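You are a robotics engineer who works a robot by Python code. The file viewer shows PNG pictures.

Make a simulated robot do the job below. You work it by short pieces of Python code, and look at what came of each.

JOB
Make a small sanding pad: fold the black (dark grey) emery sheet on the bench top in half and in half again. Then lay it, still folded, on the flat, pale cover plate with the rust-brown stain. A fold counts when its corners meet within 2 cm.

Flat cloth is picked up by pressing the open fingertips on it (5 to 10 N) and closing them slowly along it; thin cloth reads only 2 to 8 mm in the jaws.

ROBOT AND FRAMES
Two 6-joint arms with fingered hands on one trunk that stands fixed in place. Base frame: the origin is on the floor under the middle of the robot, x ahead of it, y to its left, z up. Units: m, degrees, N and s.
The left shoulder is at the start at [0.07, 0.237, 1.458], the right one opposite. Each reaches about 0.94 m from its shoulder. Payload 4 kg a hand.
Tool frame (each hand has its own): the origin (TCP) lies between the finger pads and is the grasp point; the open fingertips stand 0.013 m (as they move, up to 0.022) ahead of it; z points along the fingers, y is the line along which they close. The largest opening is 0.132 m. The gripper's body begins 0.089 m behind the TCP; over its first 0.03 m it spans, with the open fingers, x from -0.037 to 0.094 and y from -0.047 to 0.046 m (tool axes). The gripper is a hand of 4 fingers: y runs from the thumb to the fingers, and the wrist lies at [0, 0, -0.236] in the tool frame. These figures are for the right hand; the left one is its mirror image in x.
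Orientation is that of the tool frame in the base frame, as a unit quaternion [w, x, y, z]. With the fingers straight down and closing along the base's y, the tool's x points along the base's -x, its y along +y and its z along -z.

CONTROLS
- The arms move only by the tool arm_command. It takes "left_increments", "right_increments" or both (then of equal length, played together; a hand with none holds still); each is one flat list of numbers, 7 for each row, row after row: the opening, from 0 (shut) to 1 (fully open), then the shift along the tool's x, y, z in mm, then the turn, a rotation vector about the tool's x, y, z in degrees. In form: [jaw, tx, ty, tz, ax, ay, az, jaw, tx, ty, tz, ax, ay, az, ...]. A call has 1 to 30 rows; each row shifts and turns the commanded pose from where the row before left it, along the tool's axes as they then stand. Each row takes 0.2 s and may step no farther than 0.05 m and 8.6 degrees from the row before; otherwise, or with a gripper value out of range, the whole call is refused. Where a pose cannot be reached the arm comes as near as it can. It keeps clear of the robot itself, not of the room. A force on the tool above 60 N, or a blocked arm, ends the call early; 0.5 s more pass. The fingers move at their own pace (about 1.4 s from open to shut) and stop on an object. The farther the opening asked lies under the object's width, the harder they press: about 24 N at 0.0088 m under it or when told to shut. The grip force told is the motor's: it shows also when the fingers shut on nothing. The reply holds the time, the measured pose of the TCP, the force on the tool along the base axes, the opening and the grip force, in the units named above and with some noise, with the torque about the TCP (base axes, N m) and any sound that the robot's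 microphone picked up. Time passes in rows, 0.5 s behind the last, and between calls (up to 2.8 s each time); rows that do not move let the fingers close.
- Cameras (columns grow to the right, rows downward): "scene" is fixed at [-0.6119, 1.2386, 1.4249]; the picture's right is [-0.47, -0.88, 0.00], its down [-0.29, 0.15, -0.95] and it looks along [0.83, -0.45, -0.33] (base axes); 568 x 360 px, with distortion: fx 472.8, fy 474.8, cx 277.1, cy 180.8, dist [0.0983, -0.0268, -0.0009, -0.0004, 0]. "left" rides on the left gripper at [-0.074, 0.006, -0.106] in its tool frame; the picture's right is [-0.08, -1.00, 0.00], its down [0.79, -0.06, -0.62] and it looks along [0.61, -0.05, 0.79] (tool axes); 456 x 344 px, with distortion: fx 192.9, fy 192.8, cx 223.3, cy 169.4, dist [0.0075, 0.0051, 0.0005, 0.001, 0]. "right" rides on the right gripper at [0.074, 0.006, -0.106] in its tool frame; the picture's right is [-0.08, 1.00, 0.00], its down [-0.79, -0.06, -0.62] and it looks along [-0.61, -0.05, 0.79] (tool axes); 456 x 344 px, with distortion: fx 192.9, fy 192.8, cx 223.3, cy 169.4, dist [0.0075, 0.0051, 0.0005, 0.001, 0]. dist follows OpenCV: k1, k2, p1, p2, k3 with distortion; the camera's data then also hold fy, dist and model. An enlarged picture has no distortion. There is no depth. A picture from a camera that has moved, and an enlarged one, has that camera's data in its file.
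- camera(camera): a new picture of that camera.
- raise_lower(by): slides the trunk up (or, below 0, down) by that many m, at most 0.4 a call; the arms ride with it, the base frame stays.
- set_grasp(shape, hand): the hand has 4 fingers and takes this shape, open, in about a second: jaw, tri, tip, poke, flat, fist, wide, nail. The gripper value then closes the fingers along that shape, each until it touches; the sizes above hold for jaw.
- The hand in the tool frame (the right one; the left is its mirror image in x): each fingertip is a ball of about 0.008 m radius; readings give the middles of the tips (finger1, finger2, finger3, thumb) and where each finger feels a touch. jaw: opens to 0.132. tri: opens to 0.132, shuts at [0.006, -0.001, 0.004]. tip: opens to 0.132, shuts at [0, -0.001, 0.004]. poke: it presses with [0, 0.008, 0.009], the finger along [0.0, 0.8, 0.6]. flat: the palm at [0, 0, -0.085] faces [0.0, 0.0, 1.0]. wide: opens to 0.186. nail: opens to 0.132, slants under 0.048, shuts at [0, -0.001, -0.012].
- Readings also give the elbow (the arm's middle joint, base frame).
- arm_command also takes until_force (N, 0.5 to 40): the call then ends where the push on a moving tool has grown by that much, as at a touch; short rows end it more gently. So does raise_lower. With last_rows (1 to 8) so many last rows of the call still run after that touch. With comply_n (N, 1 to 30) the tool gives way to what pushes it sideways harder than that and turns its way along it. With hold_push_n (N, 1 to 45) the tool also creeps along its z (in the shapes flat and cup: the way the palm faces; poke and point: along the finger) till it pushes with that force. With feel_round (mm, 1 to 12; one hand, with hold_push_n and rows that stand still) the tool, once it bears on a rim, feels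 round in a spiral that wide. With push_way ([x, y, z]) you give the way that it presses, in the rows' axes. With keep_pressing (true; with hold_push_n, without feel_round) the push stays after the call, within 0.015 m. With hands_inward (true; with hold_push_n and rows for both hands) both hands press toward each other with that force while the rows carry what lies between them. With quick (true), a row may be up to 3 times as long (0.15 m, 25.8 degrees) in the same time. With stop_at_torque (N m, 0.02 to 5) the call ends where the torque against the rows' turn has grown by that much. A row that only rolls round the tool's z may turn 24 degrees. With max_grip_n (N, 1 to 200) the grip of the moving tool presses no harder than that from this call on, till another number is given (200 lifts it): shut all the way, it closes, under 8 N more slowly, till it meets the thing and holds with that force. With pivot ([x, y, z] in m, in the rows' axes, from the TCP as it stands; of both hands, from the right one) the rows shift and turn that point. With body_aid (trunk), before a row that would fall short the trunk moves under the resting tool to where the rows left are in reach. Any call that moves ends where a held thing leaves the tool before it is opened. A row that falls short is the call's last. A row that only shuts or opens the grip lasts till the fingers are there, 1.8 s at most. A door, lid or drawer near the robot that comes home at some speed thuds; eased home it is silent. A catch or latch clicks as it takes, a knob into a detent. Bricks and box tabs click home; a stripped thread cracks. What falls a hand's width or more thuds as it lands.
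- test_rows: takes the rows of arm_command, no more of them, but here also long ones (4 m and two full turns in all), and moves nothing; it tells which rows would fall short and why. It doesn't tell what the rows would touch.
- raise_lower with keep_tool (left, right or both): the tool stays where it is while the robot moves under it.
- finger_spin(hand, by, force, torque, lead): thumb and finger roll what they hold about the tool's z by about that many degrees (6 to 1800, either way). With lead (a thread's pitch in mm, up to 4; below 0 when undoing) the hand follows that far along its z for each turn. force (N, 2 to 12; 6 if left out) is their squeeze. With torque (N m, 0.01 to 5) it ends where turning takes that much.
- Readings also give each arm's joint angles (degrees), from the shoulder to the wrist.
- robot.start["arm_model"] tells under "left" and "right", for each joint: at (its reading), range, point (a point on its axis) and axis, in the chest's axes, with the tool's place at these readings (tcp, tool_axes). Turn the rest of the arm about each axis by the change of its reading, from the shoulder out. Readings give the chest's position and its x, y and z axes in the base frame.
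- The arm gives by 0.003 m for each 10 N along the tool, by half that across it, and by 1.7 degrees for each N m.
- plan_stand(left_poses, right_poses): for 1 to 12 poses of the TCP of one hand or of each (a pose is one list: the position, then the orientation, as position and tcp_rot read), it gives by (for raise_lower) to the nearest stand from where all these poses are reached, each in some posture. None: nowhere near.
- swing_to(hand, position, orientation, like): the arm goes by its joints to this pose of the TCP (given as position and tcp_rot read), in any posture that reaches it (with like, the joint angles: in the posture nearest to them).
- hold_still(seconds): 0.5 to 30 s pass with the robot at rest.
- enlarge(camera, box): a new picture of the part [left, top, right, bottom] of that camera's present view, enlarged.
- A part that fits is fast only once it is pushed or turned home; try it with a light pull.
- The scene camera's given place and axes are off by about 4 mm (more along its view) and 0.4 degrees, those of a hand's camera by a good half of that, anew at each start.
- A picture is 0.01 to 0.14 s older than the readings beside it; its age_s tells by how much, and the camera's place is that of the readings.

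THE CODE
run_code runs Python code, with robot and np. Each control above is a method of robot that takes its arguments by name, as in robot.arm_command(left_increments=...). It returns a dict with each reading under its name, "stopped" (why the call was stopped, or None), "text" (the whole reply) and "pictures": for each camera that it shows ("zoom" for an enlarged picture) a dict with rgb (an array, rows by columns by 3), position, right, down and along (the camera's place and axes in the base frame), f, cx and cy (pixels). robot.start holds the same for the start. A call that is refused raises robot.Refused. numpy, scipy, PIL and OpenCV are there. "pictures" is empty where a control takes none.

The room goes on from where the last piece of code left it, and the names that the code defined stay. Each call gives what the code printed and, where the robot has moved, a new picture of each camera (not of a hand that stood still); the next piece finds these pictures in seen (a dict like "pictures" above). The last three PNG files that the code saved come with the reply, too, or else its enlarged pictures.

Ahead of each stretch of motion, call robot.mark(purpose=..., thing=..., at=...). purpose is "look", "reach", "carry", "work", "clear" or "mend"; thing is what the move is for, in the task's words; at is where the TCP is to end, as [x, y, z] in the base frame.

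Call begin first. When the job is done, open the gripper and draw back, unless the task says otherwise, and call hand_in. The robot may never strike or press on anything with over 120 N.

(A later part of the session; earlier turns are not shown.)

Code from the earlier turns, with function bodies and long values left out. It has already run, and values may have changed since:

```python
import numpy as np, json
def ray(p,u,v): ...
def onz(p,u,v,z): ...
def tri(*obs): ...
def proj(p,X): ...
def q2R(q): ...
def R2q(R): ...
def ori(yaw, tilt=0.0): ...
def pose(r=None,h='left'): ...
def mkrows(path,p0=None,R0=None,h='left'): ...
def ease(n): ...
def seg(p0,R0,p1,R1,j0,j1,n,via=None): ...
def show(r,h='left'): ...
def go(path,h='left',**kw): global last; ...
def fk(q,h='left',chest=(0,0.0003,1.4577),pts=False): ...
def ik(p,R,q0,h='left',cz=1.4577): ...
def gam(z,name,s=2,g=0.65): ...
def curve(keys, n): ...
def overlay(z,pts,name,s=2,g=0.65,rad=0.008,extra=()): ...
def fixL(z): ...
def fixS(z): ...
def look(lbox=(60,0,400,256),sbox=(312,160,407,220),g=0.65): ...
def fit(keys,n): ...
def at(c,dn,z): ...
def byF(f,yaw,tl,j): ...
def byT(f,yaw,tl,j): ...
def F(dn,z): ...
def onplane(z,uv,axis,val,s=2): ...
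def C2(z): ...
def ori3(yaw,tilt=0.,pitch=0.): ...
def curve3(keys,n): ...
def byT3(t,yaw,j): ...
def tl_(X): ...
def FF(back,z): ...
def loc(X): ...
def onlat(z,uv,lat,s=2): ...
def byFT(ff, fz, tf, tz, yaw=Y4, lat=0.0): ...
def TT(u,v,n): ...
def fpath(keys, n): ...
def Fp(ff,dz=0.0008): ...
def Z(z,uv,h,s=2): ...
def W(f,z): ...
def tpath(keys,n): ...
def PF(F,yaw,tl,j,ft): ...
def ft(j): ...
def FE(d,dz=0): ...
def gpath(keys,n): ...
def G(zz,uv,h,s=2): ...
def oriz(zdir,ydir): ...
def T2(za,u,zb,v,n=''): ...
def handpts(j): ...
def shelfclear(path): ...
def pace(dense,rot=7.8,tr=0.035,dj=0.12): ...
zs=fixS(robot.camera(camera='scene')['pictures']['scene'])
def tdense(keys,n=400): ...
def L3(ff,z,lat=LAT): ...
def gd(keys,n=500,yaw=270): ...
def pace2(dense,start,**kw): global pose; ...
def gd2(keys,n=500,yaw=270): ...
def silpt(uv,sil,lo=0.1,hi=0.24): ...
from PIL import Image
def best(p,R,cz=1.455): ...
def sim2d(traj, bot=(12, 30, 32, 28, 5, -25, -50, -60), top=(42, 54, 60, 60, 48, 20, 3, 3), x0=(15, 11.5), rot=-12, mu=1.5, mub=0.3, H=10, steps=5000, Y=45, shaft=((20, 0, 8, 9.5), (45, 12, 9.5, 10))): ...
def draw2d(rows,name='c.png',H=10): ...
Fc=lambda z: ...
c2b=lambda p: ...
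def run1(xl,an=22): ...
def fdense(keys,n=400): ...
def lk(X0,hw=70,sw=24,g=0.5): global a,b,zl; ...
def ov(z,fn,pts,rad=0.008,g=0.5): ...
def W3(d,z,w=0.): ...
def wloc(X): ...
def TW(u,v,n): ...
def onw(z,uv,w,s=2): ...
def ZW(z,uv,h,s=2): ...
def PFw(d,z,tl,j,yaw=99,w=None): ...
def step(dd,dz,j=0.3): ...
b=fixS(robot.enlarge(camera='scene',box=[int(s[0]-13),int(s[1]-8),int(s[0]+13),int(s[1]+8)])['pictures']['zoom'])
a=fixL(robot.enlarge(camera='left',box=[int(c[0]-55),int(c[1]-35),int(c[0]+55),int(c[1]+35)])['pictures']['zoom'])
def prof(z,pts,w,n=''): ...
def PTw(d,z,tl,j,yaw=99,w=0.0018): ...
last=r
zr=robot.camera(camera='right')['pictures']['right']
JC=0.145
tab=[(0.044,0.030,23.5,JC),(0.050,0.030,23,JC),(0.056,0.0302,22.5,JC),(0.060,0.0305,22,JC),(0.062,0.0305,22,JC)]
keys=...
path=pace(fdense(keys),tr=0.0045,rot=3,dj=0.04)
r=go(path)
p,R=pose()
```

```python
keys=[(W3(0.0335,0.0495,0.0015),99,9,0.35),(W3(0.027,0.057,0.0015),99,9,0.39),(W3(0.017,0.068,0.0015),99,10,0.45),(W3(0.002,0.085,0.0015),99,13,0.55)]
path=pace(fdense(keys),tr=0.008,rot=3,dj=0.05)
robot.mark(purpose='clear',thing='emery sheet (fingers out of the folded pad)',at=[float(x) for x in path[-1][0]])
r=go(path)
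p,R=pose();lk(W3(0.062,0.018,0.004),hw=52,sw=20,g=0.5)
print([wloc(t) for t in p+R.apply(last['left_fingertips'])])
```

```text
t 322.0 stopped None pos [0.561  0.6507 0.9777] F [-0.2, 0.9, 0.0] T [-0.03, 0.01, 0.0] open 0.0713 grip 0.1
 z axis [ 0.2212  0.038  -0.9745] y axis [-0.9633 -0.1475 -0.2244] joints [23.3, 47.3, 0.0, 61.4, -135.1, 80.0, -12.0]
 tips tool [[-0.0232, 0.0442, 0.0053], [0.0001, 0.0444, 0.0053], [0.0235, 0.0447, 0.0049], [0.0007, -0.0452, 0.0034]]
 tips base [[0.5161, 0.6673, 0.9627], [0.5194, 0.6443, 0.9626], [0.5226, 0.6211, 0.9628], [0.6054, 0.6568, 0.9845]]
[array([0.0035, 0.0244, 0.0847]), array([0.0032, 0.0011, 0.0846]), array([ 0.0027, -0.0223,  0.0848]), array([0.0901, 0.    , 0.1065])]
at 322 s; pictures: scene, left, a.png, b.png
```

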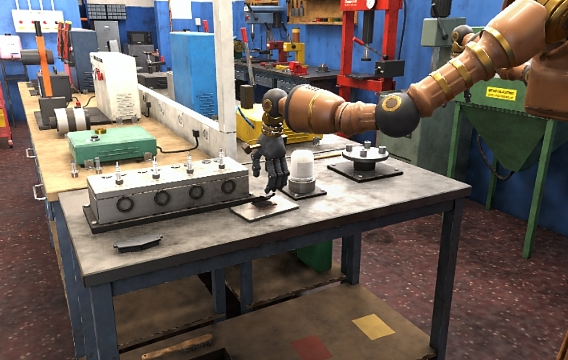

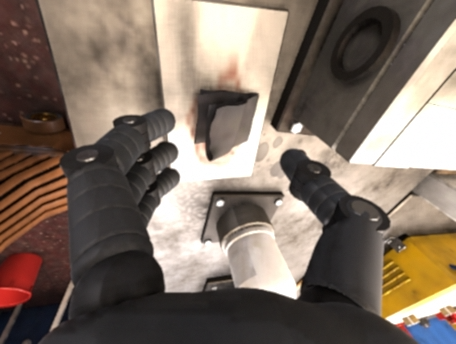

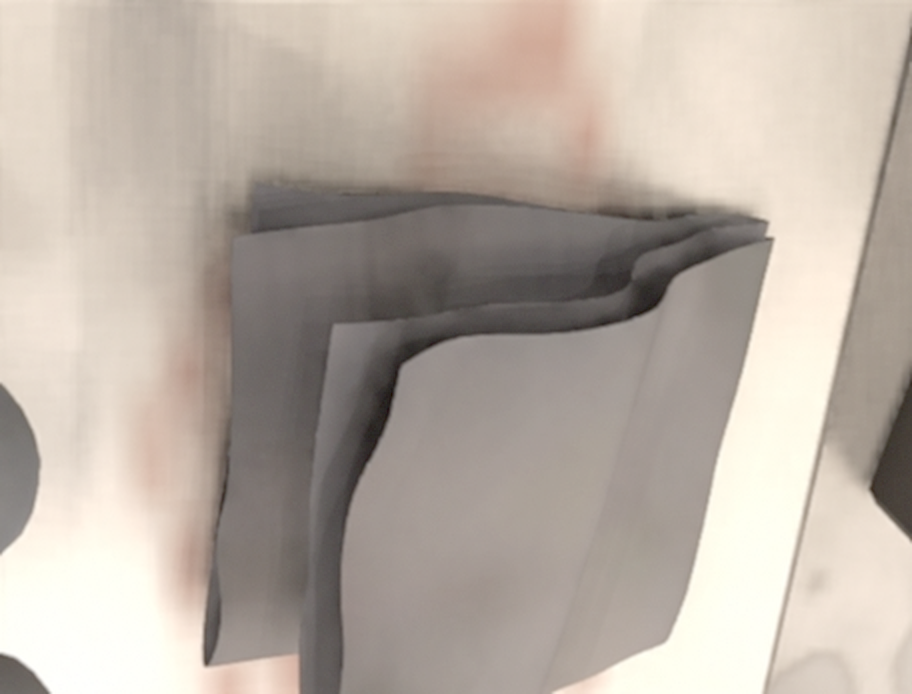

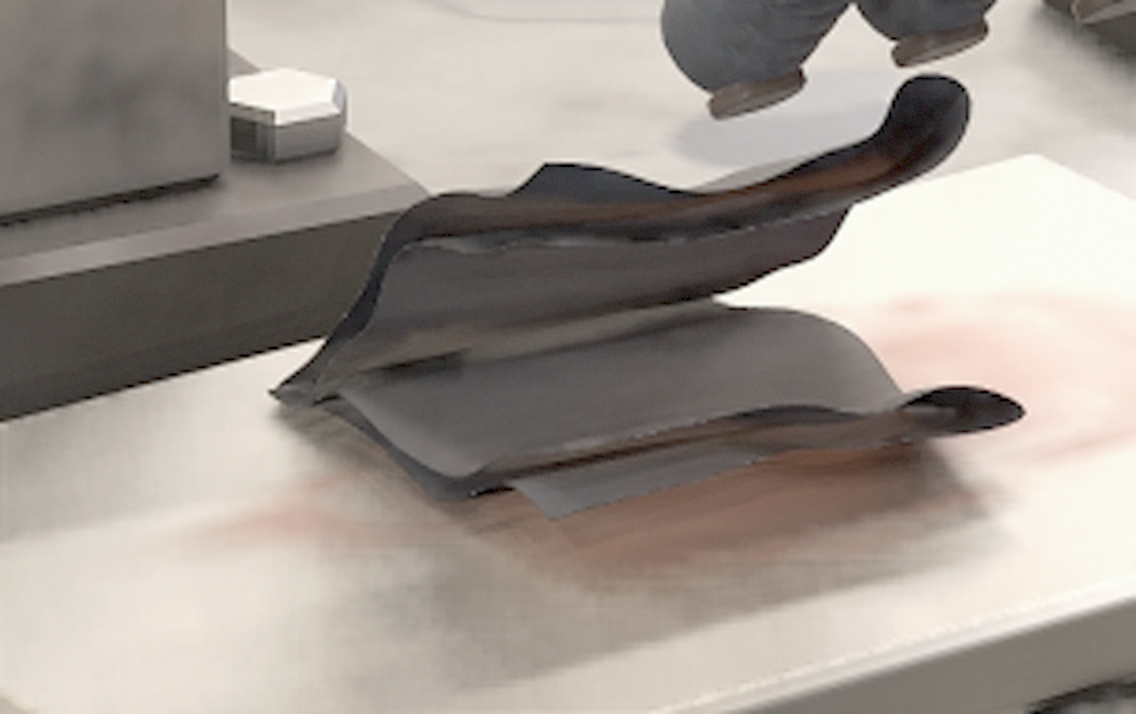

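```python
TW((402,365),(545,165),'TO');TW((331,324),(570,240),'TI');TW((235,238),(568,446),'BI');TW((253,182),(554,520),'BO');TW((773,239),(268,391),'crease');TW((207,664),(1026,412),'spine tip')
print('crease spine',ZW(a,(668,642),0.012))
for w in (0.020,):
  prof(b,[(268,391),(310,360),(345,318),(368,283),(385,235),(410,207),(445,195),(510,193),(545,165)],w,'TO')
  prof(b,[(268,391),(295,408),(325,403),(360,430),(400,465),(445,500),(475,496),(510,488),(554,520)],0.022,'BO')
im=Image.open('b.png').crop((240,140,640,540)).resize((1100,1100),Image.BICUBIC)
arr=np.array(im).astype(float)/255
Image.fromarray((np.clip(arr*1.5,0,1)*255).astype('uint8')).save('c.png')
```

```text
TO [0.0481 0.0178 0.0535] err 0.0012
TI [0.0425 0.019  0.0471] err 0.0009
BI [0.0368 0.0218 0.0269] err 0.0024
BO [0.0393 0.0235 0.0179] err 0.0011
crease [0.1022 0.0161 0.0103] err 0.0018
spine tip [ 0.0333 -0.0333  0.0185] err 0.001
crease spine [ 0.096  -0.0385  0.012 ]
TO [[100.0, 12.0], [91.0, 18.0], [85.0, 25.0], [80.0, 31.0], [77.0, 37.0], [72.0, 42.0], [65.0, 45.0], [53.0, 49.0], [47.0, 54.0]] len [10. 20. 27. 34. 41. 48. 61. 69.] ang [37. 46. 50. 62. 44. 27. 18. 39.]
BO [[97.0, 14.0], [92.0, 13.0], [86.0, 16.0], [79.0, 15.0], [72.0, 13.0], [63.0, 12.0], [58.0, 14.0], [51.0, 17.0], [43.0, 16.0]] len [ 5. 11. 18. 26. 34. 40. 47. 55.] ang [ -3.  22.  -9. -12.  -9.  22.  25.  -7.]
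at 322 s; pictures: c.png
```

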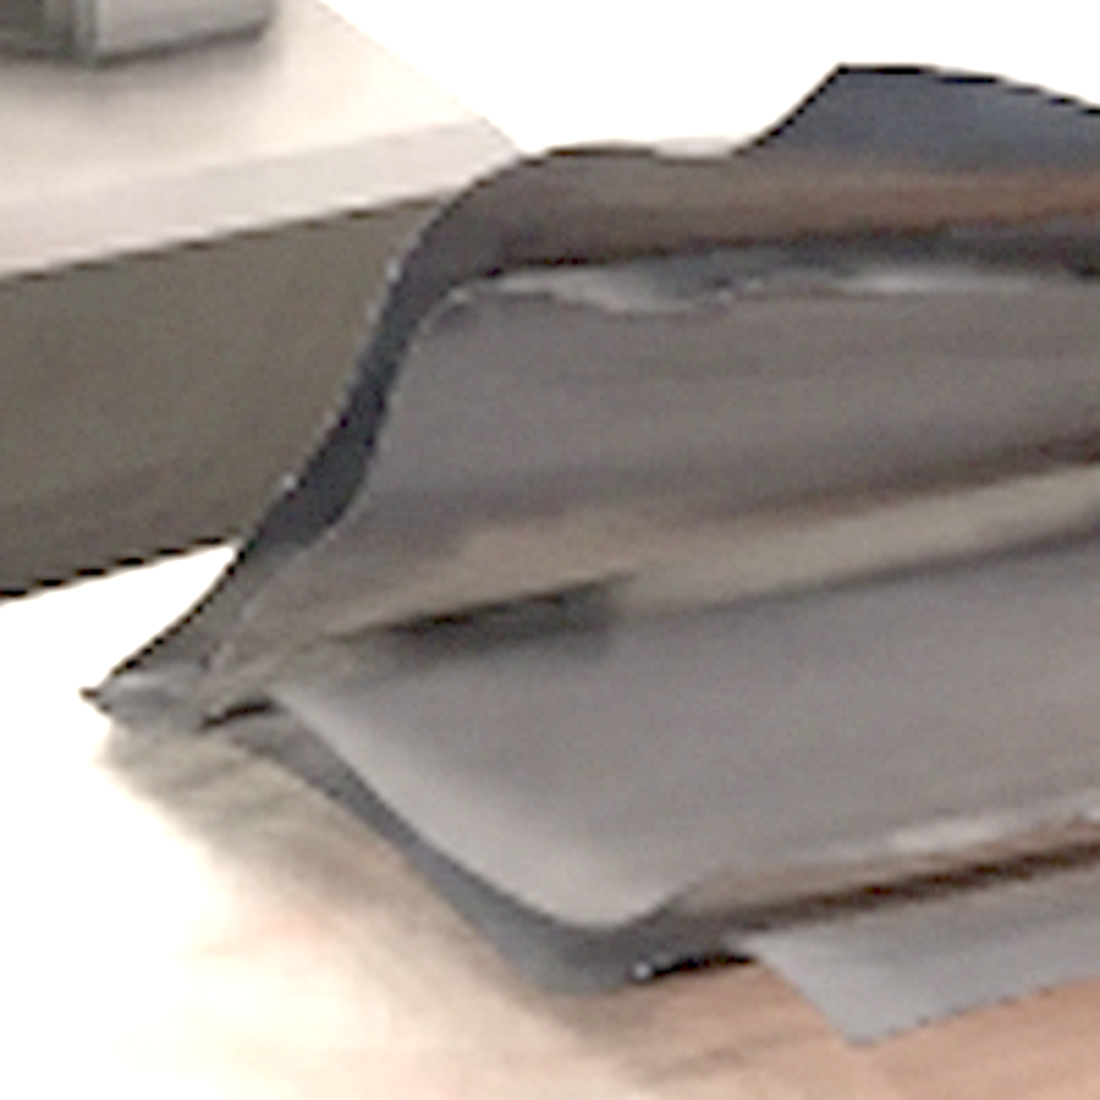

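```python
zl=fixL(robot.camera(camera='left')['pictures']['left'])
a2=fixL(robot.enlarge(camera='left',box=[240,20,420,200])['pictures']['zoom']);gam(a2,'a.png',g=0.6)
s=proj(zs,W3(0.13,0.05,0.01));b2=fixS(robot.enlarge(camera='scene',box=[int(s[0]-32),int(s[1]-27),int(s[0]+32),int(s[1]+22)])['pictures']['zoom']);gam(b2,'b.png',g=0.7)
print(a2['rgb'].shape,b2['rgb'].shape)
```

```text
(347, 456, 3) (357, 568, 3)
at 322 s; pictures: a.png, b.png
```

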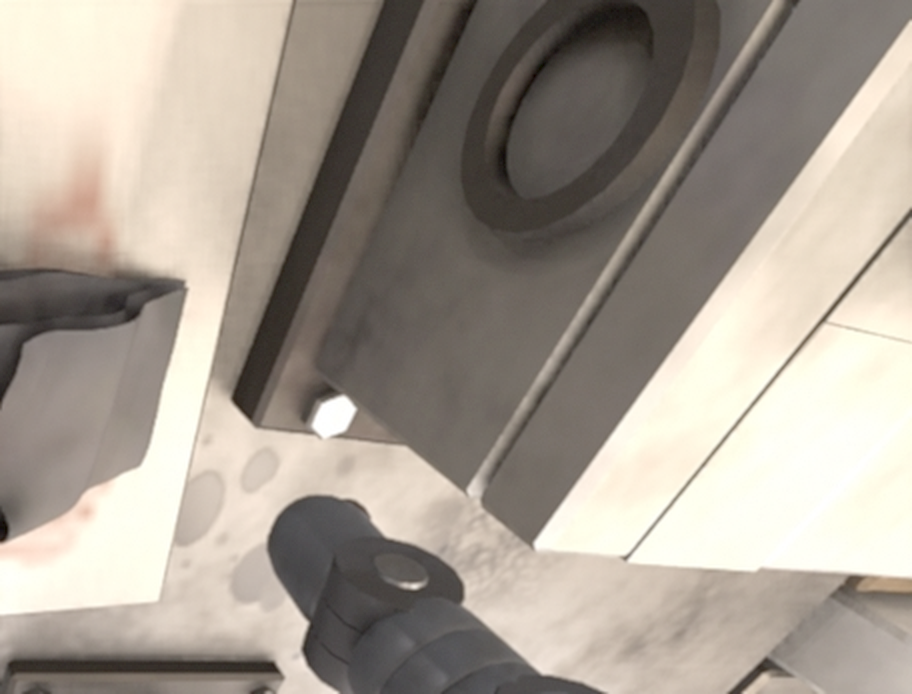

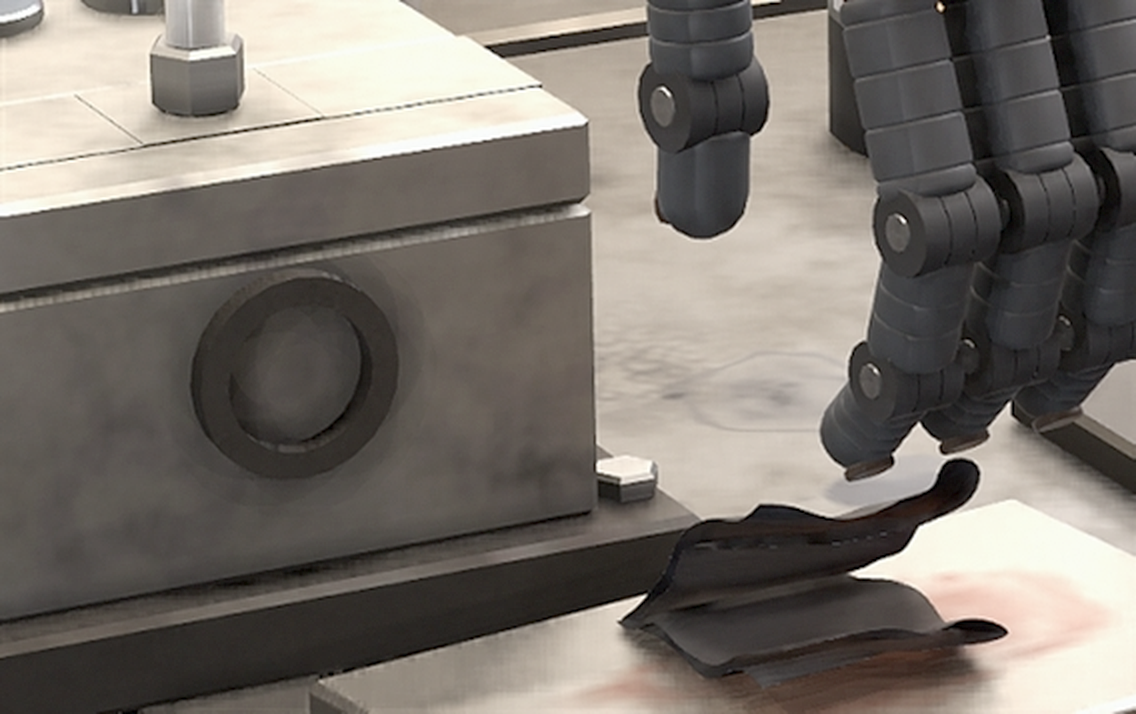

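```python
print(wloc(T2(a2,(318,366),b2,(592,512),'body bottom corner')),wloc(T2(a2,(535,548),b2,(587,122),'body top corner')),wloc(T2(a2,(256,425),b2,(700,520),'base top corner')))
print('base bottom',ZW(a2,(232,400),0),ZW(a2,(385,5),0),'plate far edge',ZW(a2,(295,5),0.0105),ZW(a2,(160,600),0.0105))
print(last['chest position'],last['left_joint angles'])
```

```text
body bottom corner [0.658  0.6613 0.8962] err 0.0009
body top corner [0.6591 0.6598 0.9836] err 0.0011
base top corner [0.6474 0.6406 0.8944] err 0.0011
[ 0.1427 -0.0038  0.0182] [ 0.1436 -0.0054  0.1056] [ 0.129  -0.0226  0.0164]
base bottom [ 0.1279 -0.0231  0.    ] [0.1431 0.0778 0.    ] plate far edge [0.1142 0.076  0.0105] [ 0.1124 -0.0953  0.0105]
[0.0001, -0.0, 1.4266] [23.3, 47.3, 0.0, 61.4, -135.1, 80.0, -12.0]
at 322 s; pictures: none, as the robot has not moved
```

```python
p,R=pose();F0=p+R.apply([0,0.55*0.066+0.0082,0.005])
JD=0.1
keys=[(F0,99,13,0.55),(W3(0.036,0.088,-0.003),97,16,0.24),(W3(0.066,0.083,-0.008),94.5,18,JD),(W3(0.089,0.064,-0.010),93.3,19,JD),(W3(0.090,0.044,-0.010),93.3,19,JD)]
path=pace(fdense(keys),tr=0.016,rot=5,dj=0.11)
path+=[PFw(d,z,19,JD,yaw=93.3,w=w) for d,z,w in ((0.087,0.039,-0.0098),(0.0835,0.0345,-0.0094),(0.080,0.0305,-0.009),(0.0775,0.0275,-0.0088),(0.076,0.0255,-0.0087),(0.0755,0.024,-0.0087),(0.0755,0.0235,-0.0087),(0.0755,0.0235,-0.0087))]
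for e in path: print(wloc(e[0]+e[1].apply([0,e[2]*0.066+0.0082,0.005])),wloc(e[0]+e[1].apply([0,-e[2]*0.066-0.0095,0.0035])),round(e[2],3),ik(e[0],e[1],np.array(last['left_joint angles']),cz=1.4266)[0].round(0))
print(robot.test_rows(left_increments=mkrows(path))['text'][:200])
```

```text
[0.0074 0.0007 0.0859] [0.0881 0.0004 0.1067] 0.497 [  24.   47.    0.   61. -135.   79.  -12.]
[ 0.0172 -0.0004  0.0873] [ 0.0841 -0.0013  0.106 ] 0.392 [  23.   47.    0.   61. -134.   78.  -13.]
[ 0.0291 -0.002   0.0879] [ 0.0824 -0.0034  0.1042] 0.288 [  23.   47.    0.   61. -134.   77.  -14.]
[ 0.045  -0.0045  0.0874] [ 0.0846 -0.0064  0.1009] 0.182 [  25.   46.    0.   59. -135.   76.  -16.]
[ 0.0631 -0.0075  0.0838] [ 0.0923 -0.0097  0.0948] 0.102 [  27.   45.    0.   56. -136.   74.  -19.]
[ 0.0772 -0.0092  0.0777] [ 0.1059 -0.0118  0.0889] 0.1 [  31.   43.    0.   51. -137.   73.  -22.]
[ 0.088  -0.01    0.0671] [ 0.1166 -0.0128  0.0786] 0.1 [  34.   41.    0.   45. -139.   70.  -26.]
[ 0.0898 -0.01    0.052 ] [ 0.1184 -0.0129  0.0635] 0.1 [  35.   40.    0.   41. -140.   68.  -28.]
[ 0.09  -0.01   0.044] [ 0.1186 -0.0129  0.0555] 0.1 [  36.   39.    0.   39. -140.   67.  -29.]
[ 0.087  -0.0098  0.039 ] [ 0.1156 -0.0127  0.0505] 0.1 [  35.   39.    0.   39. -140.   66.  -29.]
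[ 0.0835 -0.0094  0.0345] [ 0.1121 -0.0123  0.046 ] 0.1 [  34.   39.    0.   40. -139.   66.  -29.]
[ 0.08   -0.009   0.0305] [ 0.1086 -0.0119  0.042 ] 0.1 [  33.   39.    0.   40. -139.   65.  -28.]
[ 0.0775 -0.0088  0.0275] [ 0.1061 -0.0117  0.039 ] 0.1 [  33.   40.    0.   41. -138.   65.  -28.]
[ 0.076  -0.0087  0.0255] [ 0.1046 -0.0116  0.037 ] 0.1 [  32.   40.    0.   41. -138.   65.  -28.]
[ 0.0755 -0.0087  0.024 ] [ 0.1041 -0.0116  0.0355] 0.1 [  32.   39.    0.   41. -138.   65.  -29.]
[ 0.0755 -0.0087  0.0235] [ 0.1041 -0.0116  0.035 ] 0.1 [  32.   39.    0.   41. -138.   65.  -29.]
[ 0.0755 -0.0087  0.0235] [ 0.1041 -0.0116  0.035 ] 0.1 [  32.   39.    0.   41. -138.   65.  -29.]
every row is in reach
left fingertips at the last pose, as now bent (base frame): [[0.563, 0.666, 0.893], [0.565, 0.643, 0.893], [0.566, 0.62, 0.893], [0.648, 0.648, 0.923]]
at 322 s; pictures: scene
```

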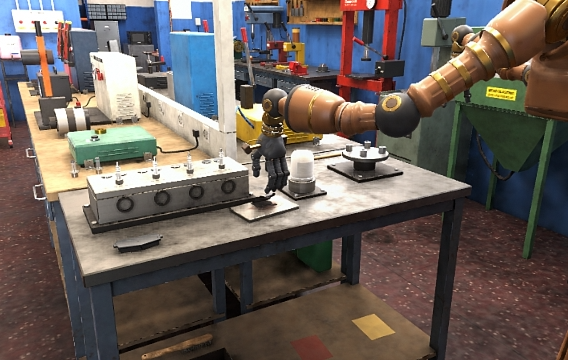

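```python
robot.mark(purpose='mend',thing='emery sheet (pin both legs near the crease)',at=[float(x) for x in path[-1][0]])
r=go(path,max_grip_n=9)
p,R=pose();lk(W3(0.066,0.016,0.006),hw=84,sw=22,g=0.45)
print([wloc(t) for t in p+R.apply(last['left_fingertips'])])
```

```text
t 325.7 stopped None pos [0.6043 0.6456 0.9125] F [-0.4, 0.5, 1.4] T [0.04, 0.02, 0.03] open 0.0133 grip 0.1
 z axis [ 0.3299  0.0174 -0.9438] y axis [-0.9419 -0.0601 -0.3304] joints [31.4, 39.7, 0.0, 42.3, -137.6, 65.0, -27.4]
 tips tool [[-0.023, 0.0153, 0.005], [-0.0005, 0.0155, 0.0053], [0.0228, 0.0146, 0.0048], [-0.0003, -0.0163, 0.0034]]
 tips base [[0.5901, 0.6677, 0.9026], [0.5914, 0.6453, 0.9024], [0.5936, 0.6221, 0.9032], [0.6208, 0.6469, 0.9147]]
[array([0.0767, 0.0132, 0.0246]), array([ 0.0744, -0.0092,  0.0244]), array([ 0.0729, -0.0325,  0.0252]), array([ 0.1037, -0.0121,  0.0367])]
at 326 s; pictures: scene, left, a.png, b.png
```

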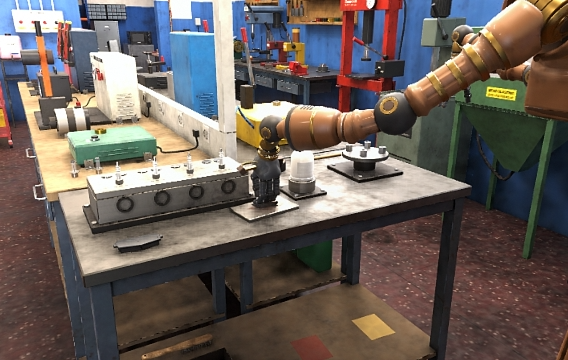

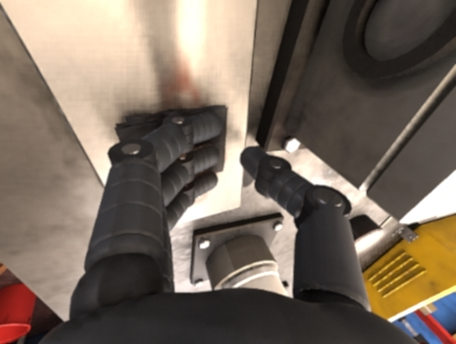

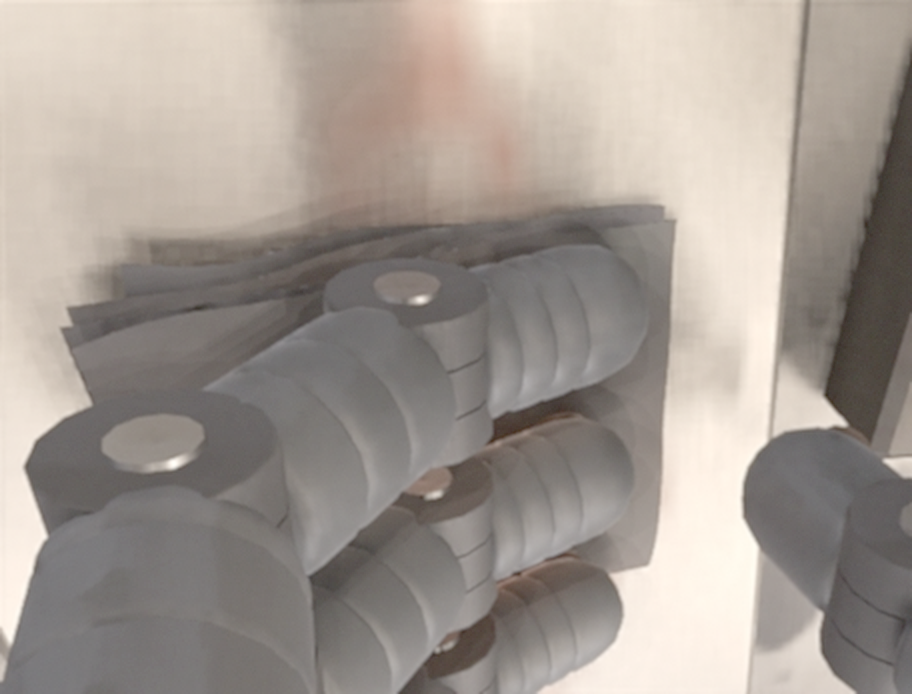

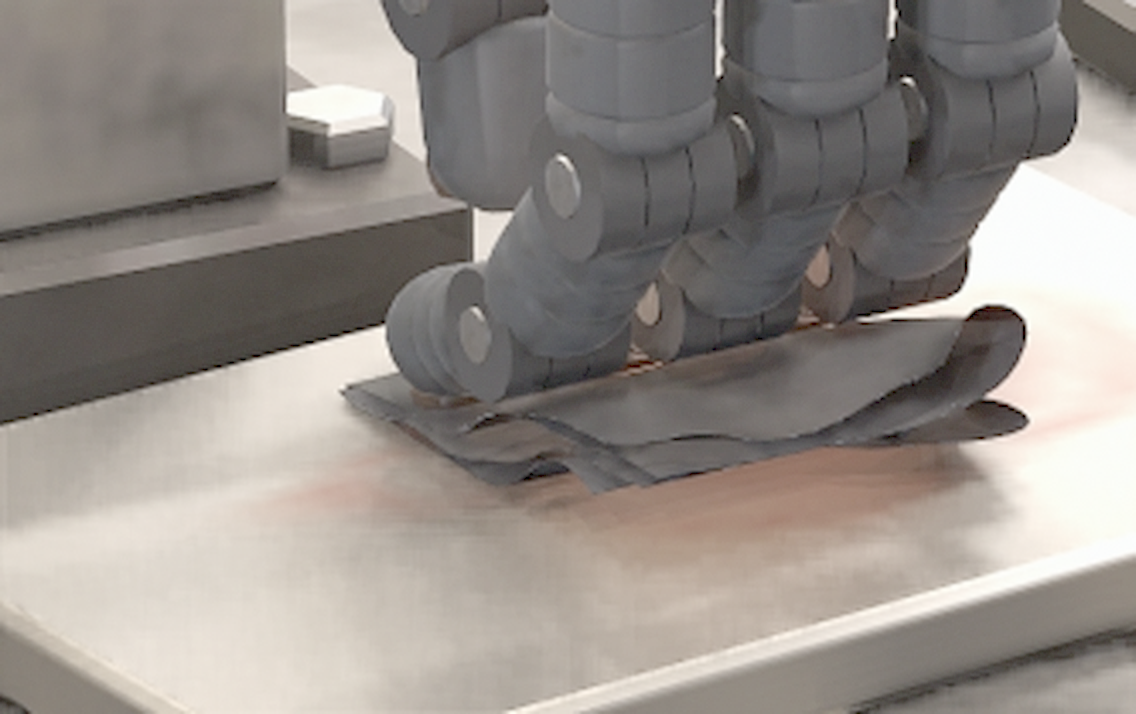

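```python
print('crease',ZW(a,(675,222),0.014),ZW(a,(650,567),0.013));TW((675,222),(345,385),'crease open');TW((118,266),(594,492),'BO');TW((66,308),(643,486),'BI')
for t_ in (4,8,8):
    r=robot.hold_still(seconds=t_);last=r;print(r['time_s'],r['left_mean force'],r['right_mean force'],r['left_position'],r.get('left_touch'))
```

```text
crease [0.0947 0.0169 0.014 ] [ 0.0911 -0.0382  0.013 ]
crease open [0.0962 0.0173 0.0117] err 0.0015
BO [0.0343 0.025  0.0203] err 0.0013
BI [0.0287 0.0222 0.0222] err 0.0012
329.7 [-0.13, -0.08, 0.9] [0.0, 0.1, 0.0] [0.6043, 0.6454, 0.9127] None
337.7 [-0.23, -0.02, 0.56] [0.09, -0.03, -0.12] [0.6044, 0.6455, 0.9125] None
345.7 [-0.1, 0.07, 0.6] [-0.02, 0.05, 0.05] [0.6044, 0.6455, 0.9125] None
at 346 s; pictures: scene
```

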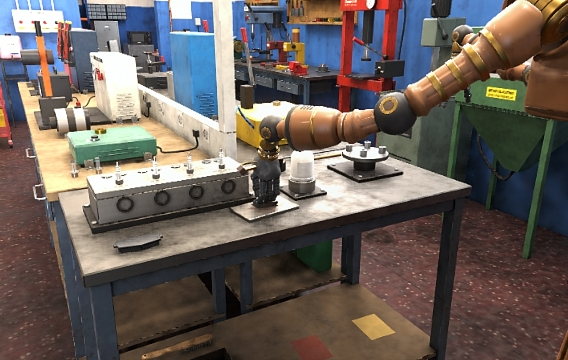

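```python
s=proj(zs,W3(0.062,0.018,0.004));sw=20
bb=fixS(robot.enlarge(camera='scene',box=[int(s[0]-sw),int(s[1]-sw*.68),int(s[0]+sw),int(s[1]+sw*.58)])['pictures']['zoom'])
prof(bb,[(720,302),(770,307),(820,316),(860,342),(900,398),(950,395),(1026,412)],-0.0355,'spine bottom (free state)')
prof(bb,[(720,300),(770,272),(820,255),(848,210),(900,185),(965,110)],-0.0355,'spine top (free state)')
path=[PFw(d,z,19,JD,yaw=y,w=w) for d,z,y,w in ((0.0725,0.0238,93.6,-0.0088),(0.067,0.0236,94.3,-0.0082),(0.060,0.0235,95.2,-0.0073),(0.054,0.0235,96,-0.0065),(0.051,0.0235,96.3,-0.006))]
robot.mark(purpose='mend',thing='emery sheet (draw it to the plate edge)',at=[float(x) for x in PFw(-0.009,0.013,19,JD)[0]])
r=go(path)
p,R=pose();lk(W3(0.040,0.016,0.008),hw=84,sw=22,g=0.45)
print([wloc(t) for t in p+R.apply(last['left_fingertips'])])
```

```text
spine bottom (free state) [[93.0, 11.0], [84.0, 14.0], [75.0, 15.0], [68.0, 15.0], [60.0, 10.0], [51.0, 14.0], [38.0, 16.0]] len [10. 19. 26. 35. 44. 58.] ang [ 14.  11.  -5. -30.  20.  10.]
spine top (free state) [[93.0, 11.0], [84.0, 18.0], [75.0, 22.0], [70.0, 29.0], [60.0, 35.0], [48.0, 47.0]] len [11. 22. 30. 41. 58.] ang [33. 28. 53. 31. 46.]
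t 347.1 stopped None pos [0.5808 0.6458 0.9107] F [-0.1, -0.5, 1.2] T [-0.01, 0.05, -0.01] open 0.0131 grip 0.2
 z axis [ 0.3208  0.0378 -0.9464] y axis [-0.9413 -0.0983 -0.323 ] joints [24.1, 42.1, 0.0, 51.2, -135.6, 66.1, -20.7]
 tips tool [[-0.023, 0.0153, 0.005], [0.0003, 0.0137, 0.0046], [0.023, 0.0139, 0.0051], [-0.0003, -0.0163, 0.0034]]
 tips base [[0.5656, 0.6674, 0.9011], [0.5694, 0.6443, 0.9019], [0.5718, 0.6218, 0.9013], [0.5972, 0.6478, 0.9127]]
[array([0.0524, 0.0167, 0.0231]), array([ 0.0526, -0.0067,  0.0239]), array([ 0.0514, -0.0293,  0.0233]), array([ 0.0806, -0.0076,  0.0347])]
at 347 s; pictures: scene, left, a.png, b.png
```

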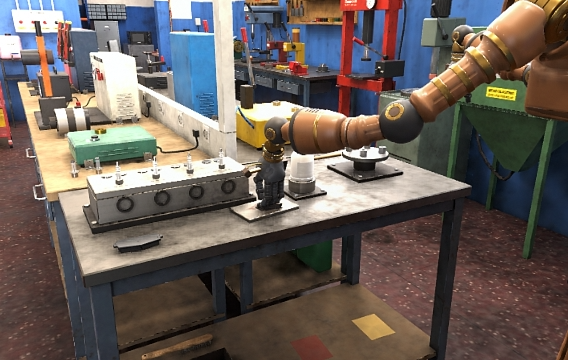

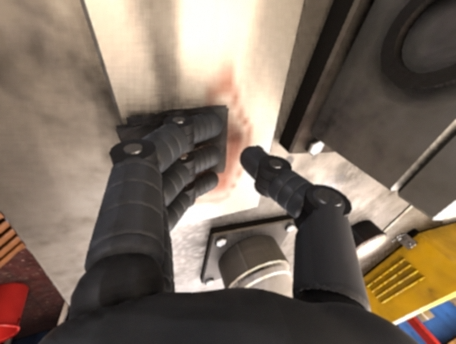

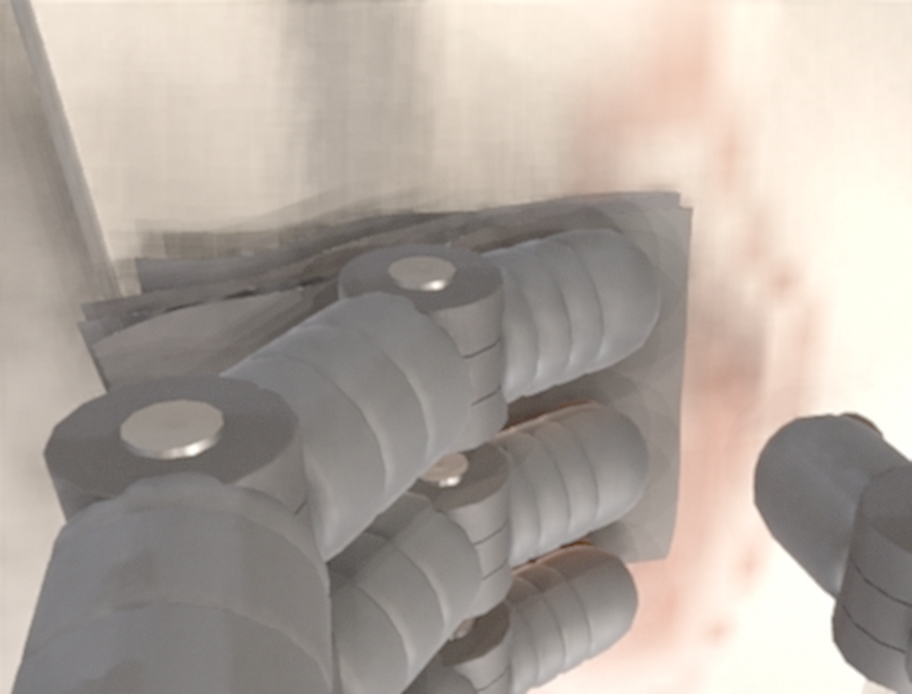

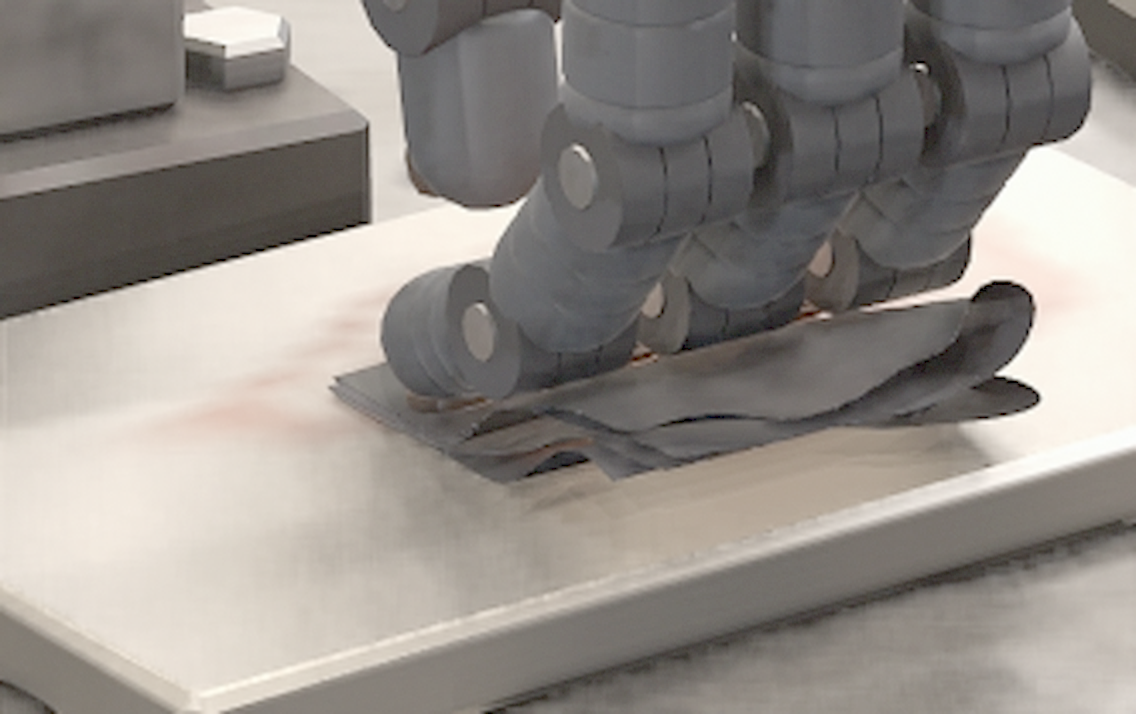

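```python
YH=97.8
path=[PFw(d,z,19,JD,yaw=y,w=w) for d,z,y,w in ((0.047,0.0236,96.6,-0.0058),(0.038,0.0236,97.1,-0.0052),(0.027,0.0236,97.6,-0.0046),(0.016,0.0236,YH,-0.0042),(0.007,0.0236,YH,-0.004),(0.0,0.0236,YH,-0.004),(-0.005,0.0234,YH,-0.004),(-0.008,0.023,YH,-0.004))]
r=go(path)
p,R=pose();lk(W3(-0.012,0.014,0.012),hw=84,sw=22,g=0.45)
print([wloc(t) for t in p+R.apply(last['left_fingertips'])])
```

```text
t 349.2 stopped None pos [0.5209 0.6392 0.9105] F [0.3, -0.4, 0.2] T [0.04, 0.01, 0.01] open 0.0131 grip 0.0
 z axis [ 0.3225  0.0467 -0.9454] y axis [-0.9359 -0.1338 -0.3259] joints [6.9, 49.5, 0.0, 68.1, -127.5, 63.8, -9.4]
 tips tool [[-0.023, 0.0153, 0.005], [-0.0002, 0.0153, 0.0062], [0.0228, 0.0154, 0.0047], [-0.0003, -0.0163, 0.0034]]
 tips base [[0.5049, 0.6602, 0.9008], [0.5086, 0.6376, 0.8997], [0.5112, 0.6148, 0.901], [0.5372, 0.6418, 0.9126]]
[array([-0.0086,  0.019 ,  0.0228]), array([-0.0086, -0.0038,  0.0217]), array([-0.0095, -0.0268,  0.023 ]), array([ 0.0204, -0.0041,  0.0346])]
at 349 s; pictures: scene, left, a.png, b.png
```

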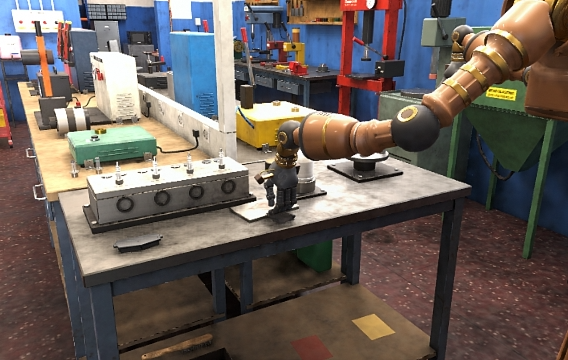

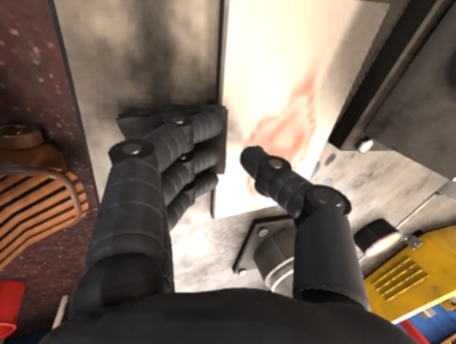

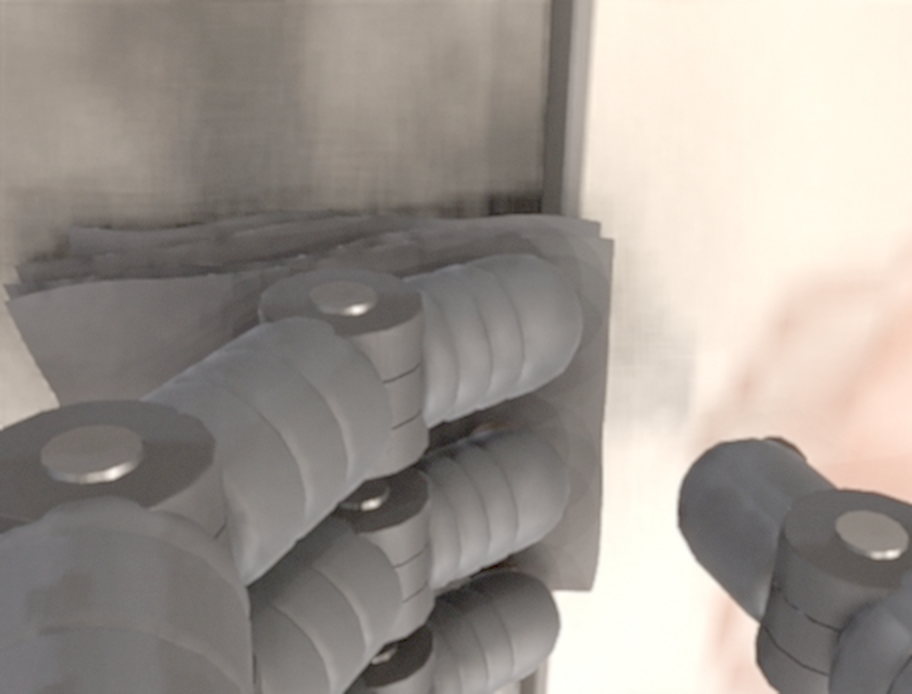

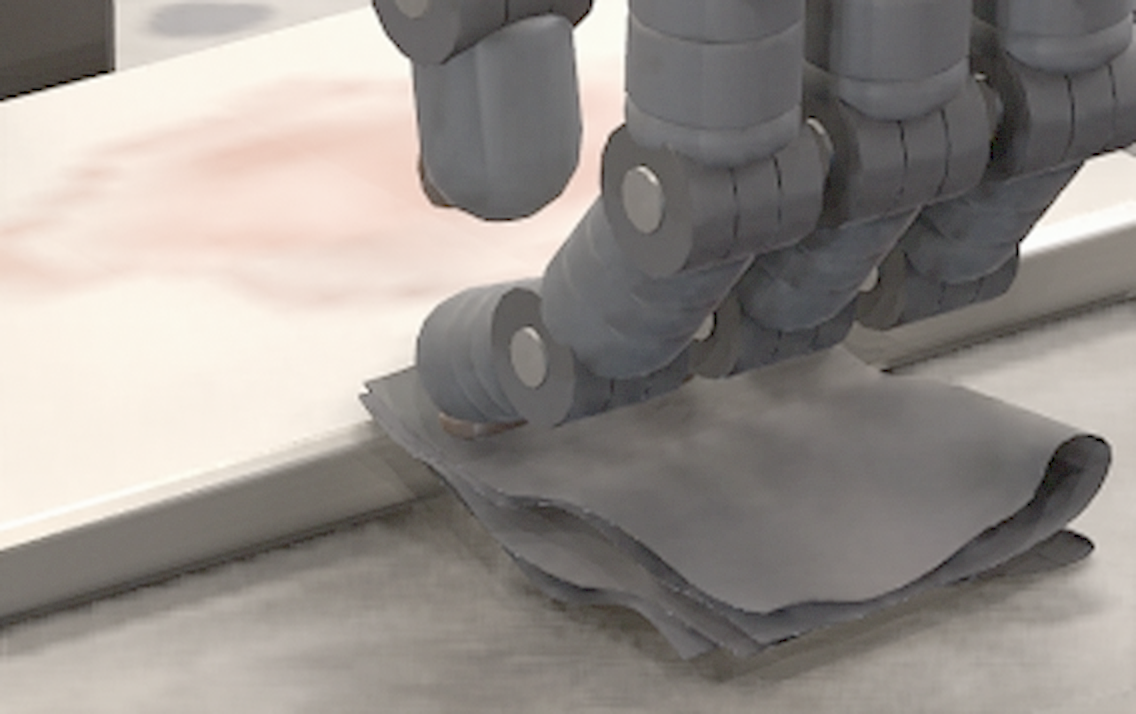

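```python
TW((612,240),(366,383),'crease open');print(ZW(a,(593,590),0.013),'wall',ZW(a,(566,10),0.009),ZW(a,(560,205),0.009),ZW(a,(533,685),0.009))
path=[PFw(d,z,tl,JD,yaw=YH,w=-0.004) for d,z,tl in ((-0.005,0.023,19),(-0.002,0.0235,18.5),(-0.0005,0.026,17),(0.0,0.030,15),(0.0,0.0345,13),(-0.001,0.038,12))]
r=go(path)
p,R=pose();lk(W3(-0.010,0.020,0.012),hw=84,sw=22,g=0.45)
print([wloc(t) for t in p+R.apply(last['left_fingertips'])])
```

```text
crease open [0.0074 0.0258 0.0142] err 0.0013
[ 0.0087 -0.0314  0.013 ] wall [0.0015 0.0485 0.009 ] [0.0018 0.0273 0.009 ] [ 0.0009 -0.0538  0.009 ]
t 350.9 stopped None pos [0.5288 0.6406 0.9242] F [1.2, 0.2, 0.7] T [-0.06, -0.01, 0.02] open 0.0133 grip 0.0
 z axis [ 0.2041  0.0247 -0.9786] y axis [-0.9702 -0.1279 -0.2056] joints [16.3, 46.7, 0.0, 61.9, -132.8, 74.8, -13.0]
 tips tool [[-0.023, 0.0153, 0.005], [-0.0008, 0.0134, 0.0042], [0.0228, 0.0154, 0.0047], [-0.0003, -0.0163, 0.0034]]
 tips base [[0.512, 0.6616, 0.9161], [0.5166, 0.6398, 0.9173], [0.5178, 0.6161, 0.9165], [0.5453, 0.6431, 0.9242]]
[array([-0.0015,  0.0193,  0.0381]), array([-0.0004, -0.0029,  0.0393]), array([-0.0028, -0.0264,  0.0385]), array([ 0.0285, -0.0042,  0.0462])]
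at 351 s; pictures: scene, left, a.png, b.png
```

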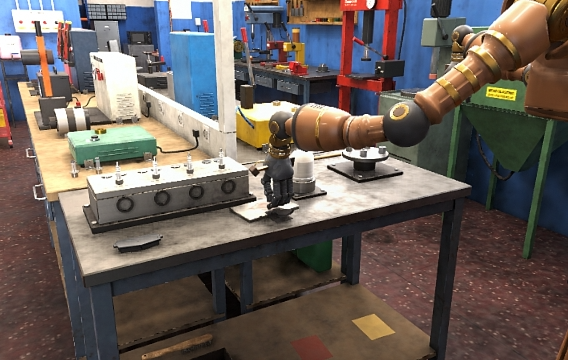

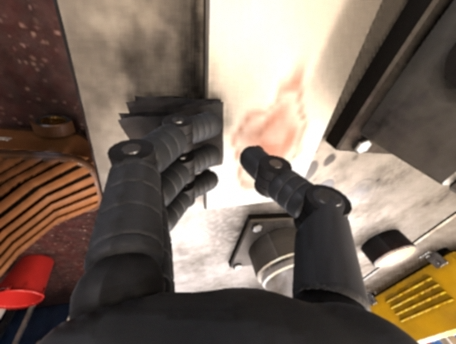

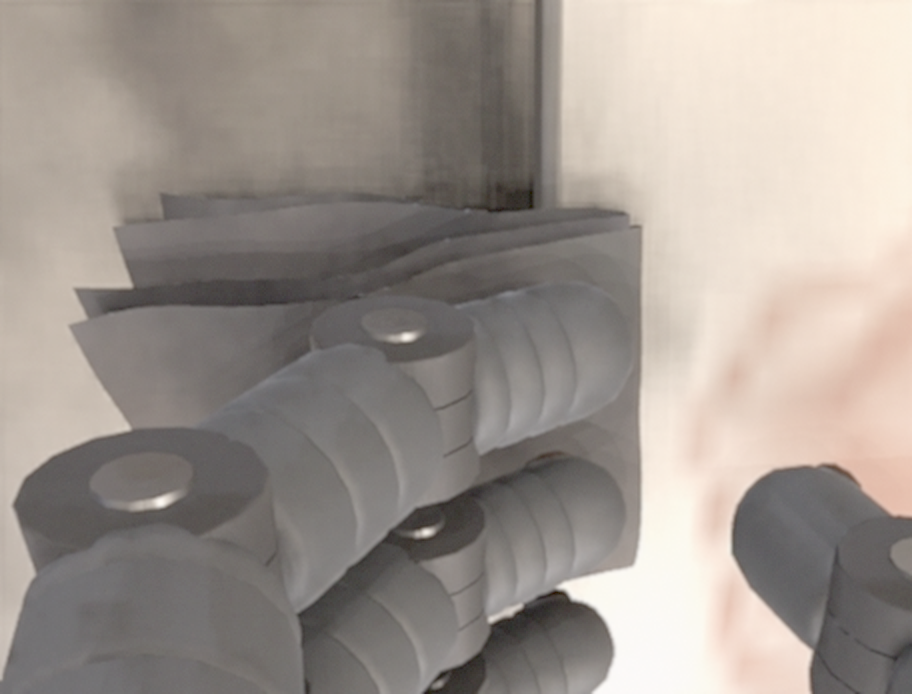

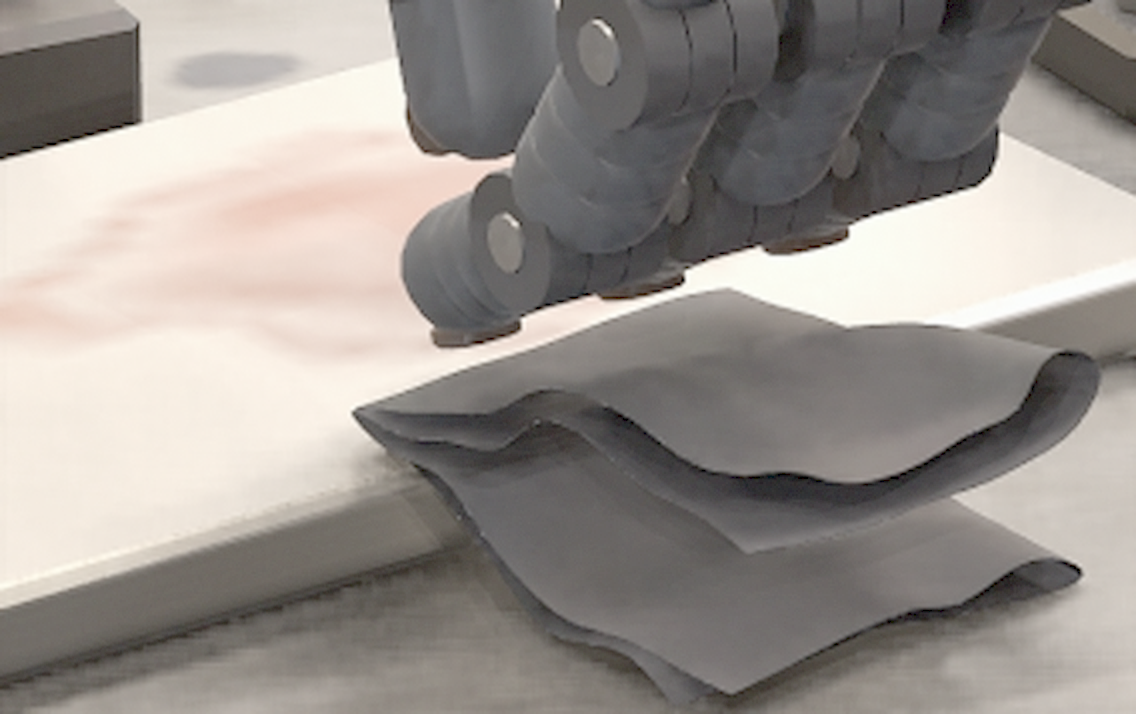

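```python
Q={n:TW(u,v,n) for u,v,n in (((71,327),(735,478),'TO'),((76,289),(748,553),'TI'),((114,228),(735,695),'BI'),((161,194),(680,706),'BO'),((641,227),(352,412),'crease'))}
print('gap',np.linalg.norm(Q['TO']-Q['BO']))
print('crease spine',ZW(a,(635,565),0.013),onw(b,(730,289),-0.031))
prof(b,[(352,412),(420,413),(490,412),(540,392),(590,400),(640,430),(690,463),(735,478)],0.024,'TO')
prof(b,[(352,412),(385,448),(425,475),(465,517),(510,585),(555,635),(625,653),(680,706)],0.0255,'BO')
prof(b,[(730,289),(790,310),(848,327),(900,324),(980,335),(1050,349),(1100,385)],-0.031,'spine top')
print('spine bottom tip',onw(b,(1083,572),-0.031),'wall',ZW(a,(540,10),0.009),ZW(a,(538,200),0.009),ZW(b,(5,685),0),ZW(b,(1130,360),0))
```

```text
TO [-0.0513  0.0221  0.0283] err 0.0013
TI [-0.0526  0.022   0.0195] err 0.0006
BI [-0.0512  0.0228  0.0022] err 0.0005
BO [-0.0453  0.0259 -0.0005] err 0.0004
crease [0.0148 0.0264 0.0147] err 0.0011
gap 0.029698351554095545
crease spine [ 0.0166 -0.0306  0.013 ] [ 0.021  -0.031   0.0133]
TO [[20.0, 12.0], [7.0, 16.0], [-7.0, 21.0], [-16.0, 27.0], [-26.0, 29.0], [-35.0, 28.0], [-44.0, 27.0], [-52.0, 28.0]] len [14. 28. 39. 49. 58. 67. 75.] ang [18. 19. 31. 13. -3. -5.  7.]
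BO [[18.0, 13.0], [12.0, 11.0], [4.0, 10.0], [-4.0, 8.0], [-12.0, 2.0], [-21.0, -1.0], [-34.0, 2.0], [-44.0, -1.0]] len [ 7. 14. 23. 33. 42. 55. 65.] ang [-19.  -5. -19. -32. -21.  11. -15.]
spine top [[21.0, 13.0], [10.0, 14.0], [-1.0, 16.0], [-11.0, 19.0], [-26.0, 23.0], [-38.0, 25.0], [-47.0, 24.0]] len [11. 23. 33. 48. 61. 70.] ang [ 6.  8. 20. 13. 11. -9.]
spine bottom tip [-0.0447 -0.031   0.0003] wall [0.0022 0.0489 0.009 ] [0.0018 0.0271 0.009 ] [0.0033 0.0833 0.    ] [ 0.0009 -0.075   0.    ]
at 351 s; pictures: none, as the robot has not moved
```

```python
p,R=pose();tips=p+R.apply(last['left_fingertips'])
for k,(uv) in enumerate(((476,340),(642,292),(806,246))):
    w=wloc(tips[k])[1];X=onw(b,uv,w);print(k,X,wloc(tips[k]),'tool offset',R.inv().apply(W3(X[0],X[2],X[1])-tips[k]).round(4))
X=onw(b,(455,262),wloc(tips[0])[1]);print('ball centre seen',X)
Image.fromarray(ov(b,'b.png',tips)).save('c.png')
```

```text
0 [0.0023 0.0193 0.0256] [-0.0015  0.0193  0.0381] tool offset [-0.0001 -0.0011  0.013 ]
1 [ 0.0007 -0.0029  0.0265] [-0.0004 -0.0029  0.0393] tool offset [-0.0001  0.0016  0.0128]
2 [ 0.0006 -0.0264  0.0264] [-0.0028 -0.0264  0.0385] tool offset [-0.0002 -0.0009  0.0125]
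ball centre seen [0.0063 0.0193 0.0338]
at 351 s; pictures: c.png
```

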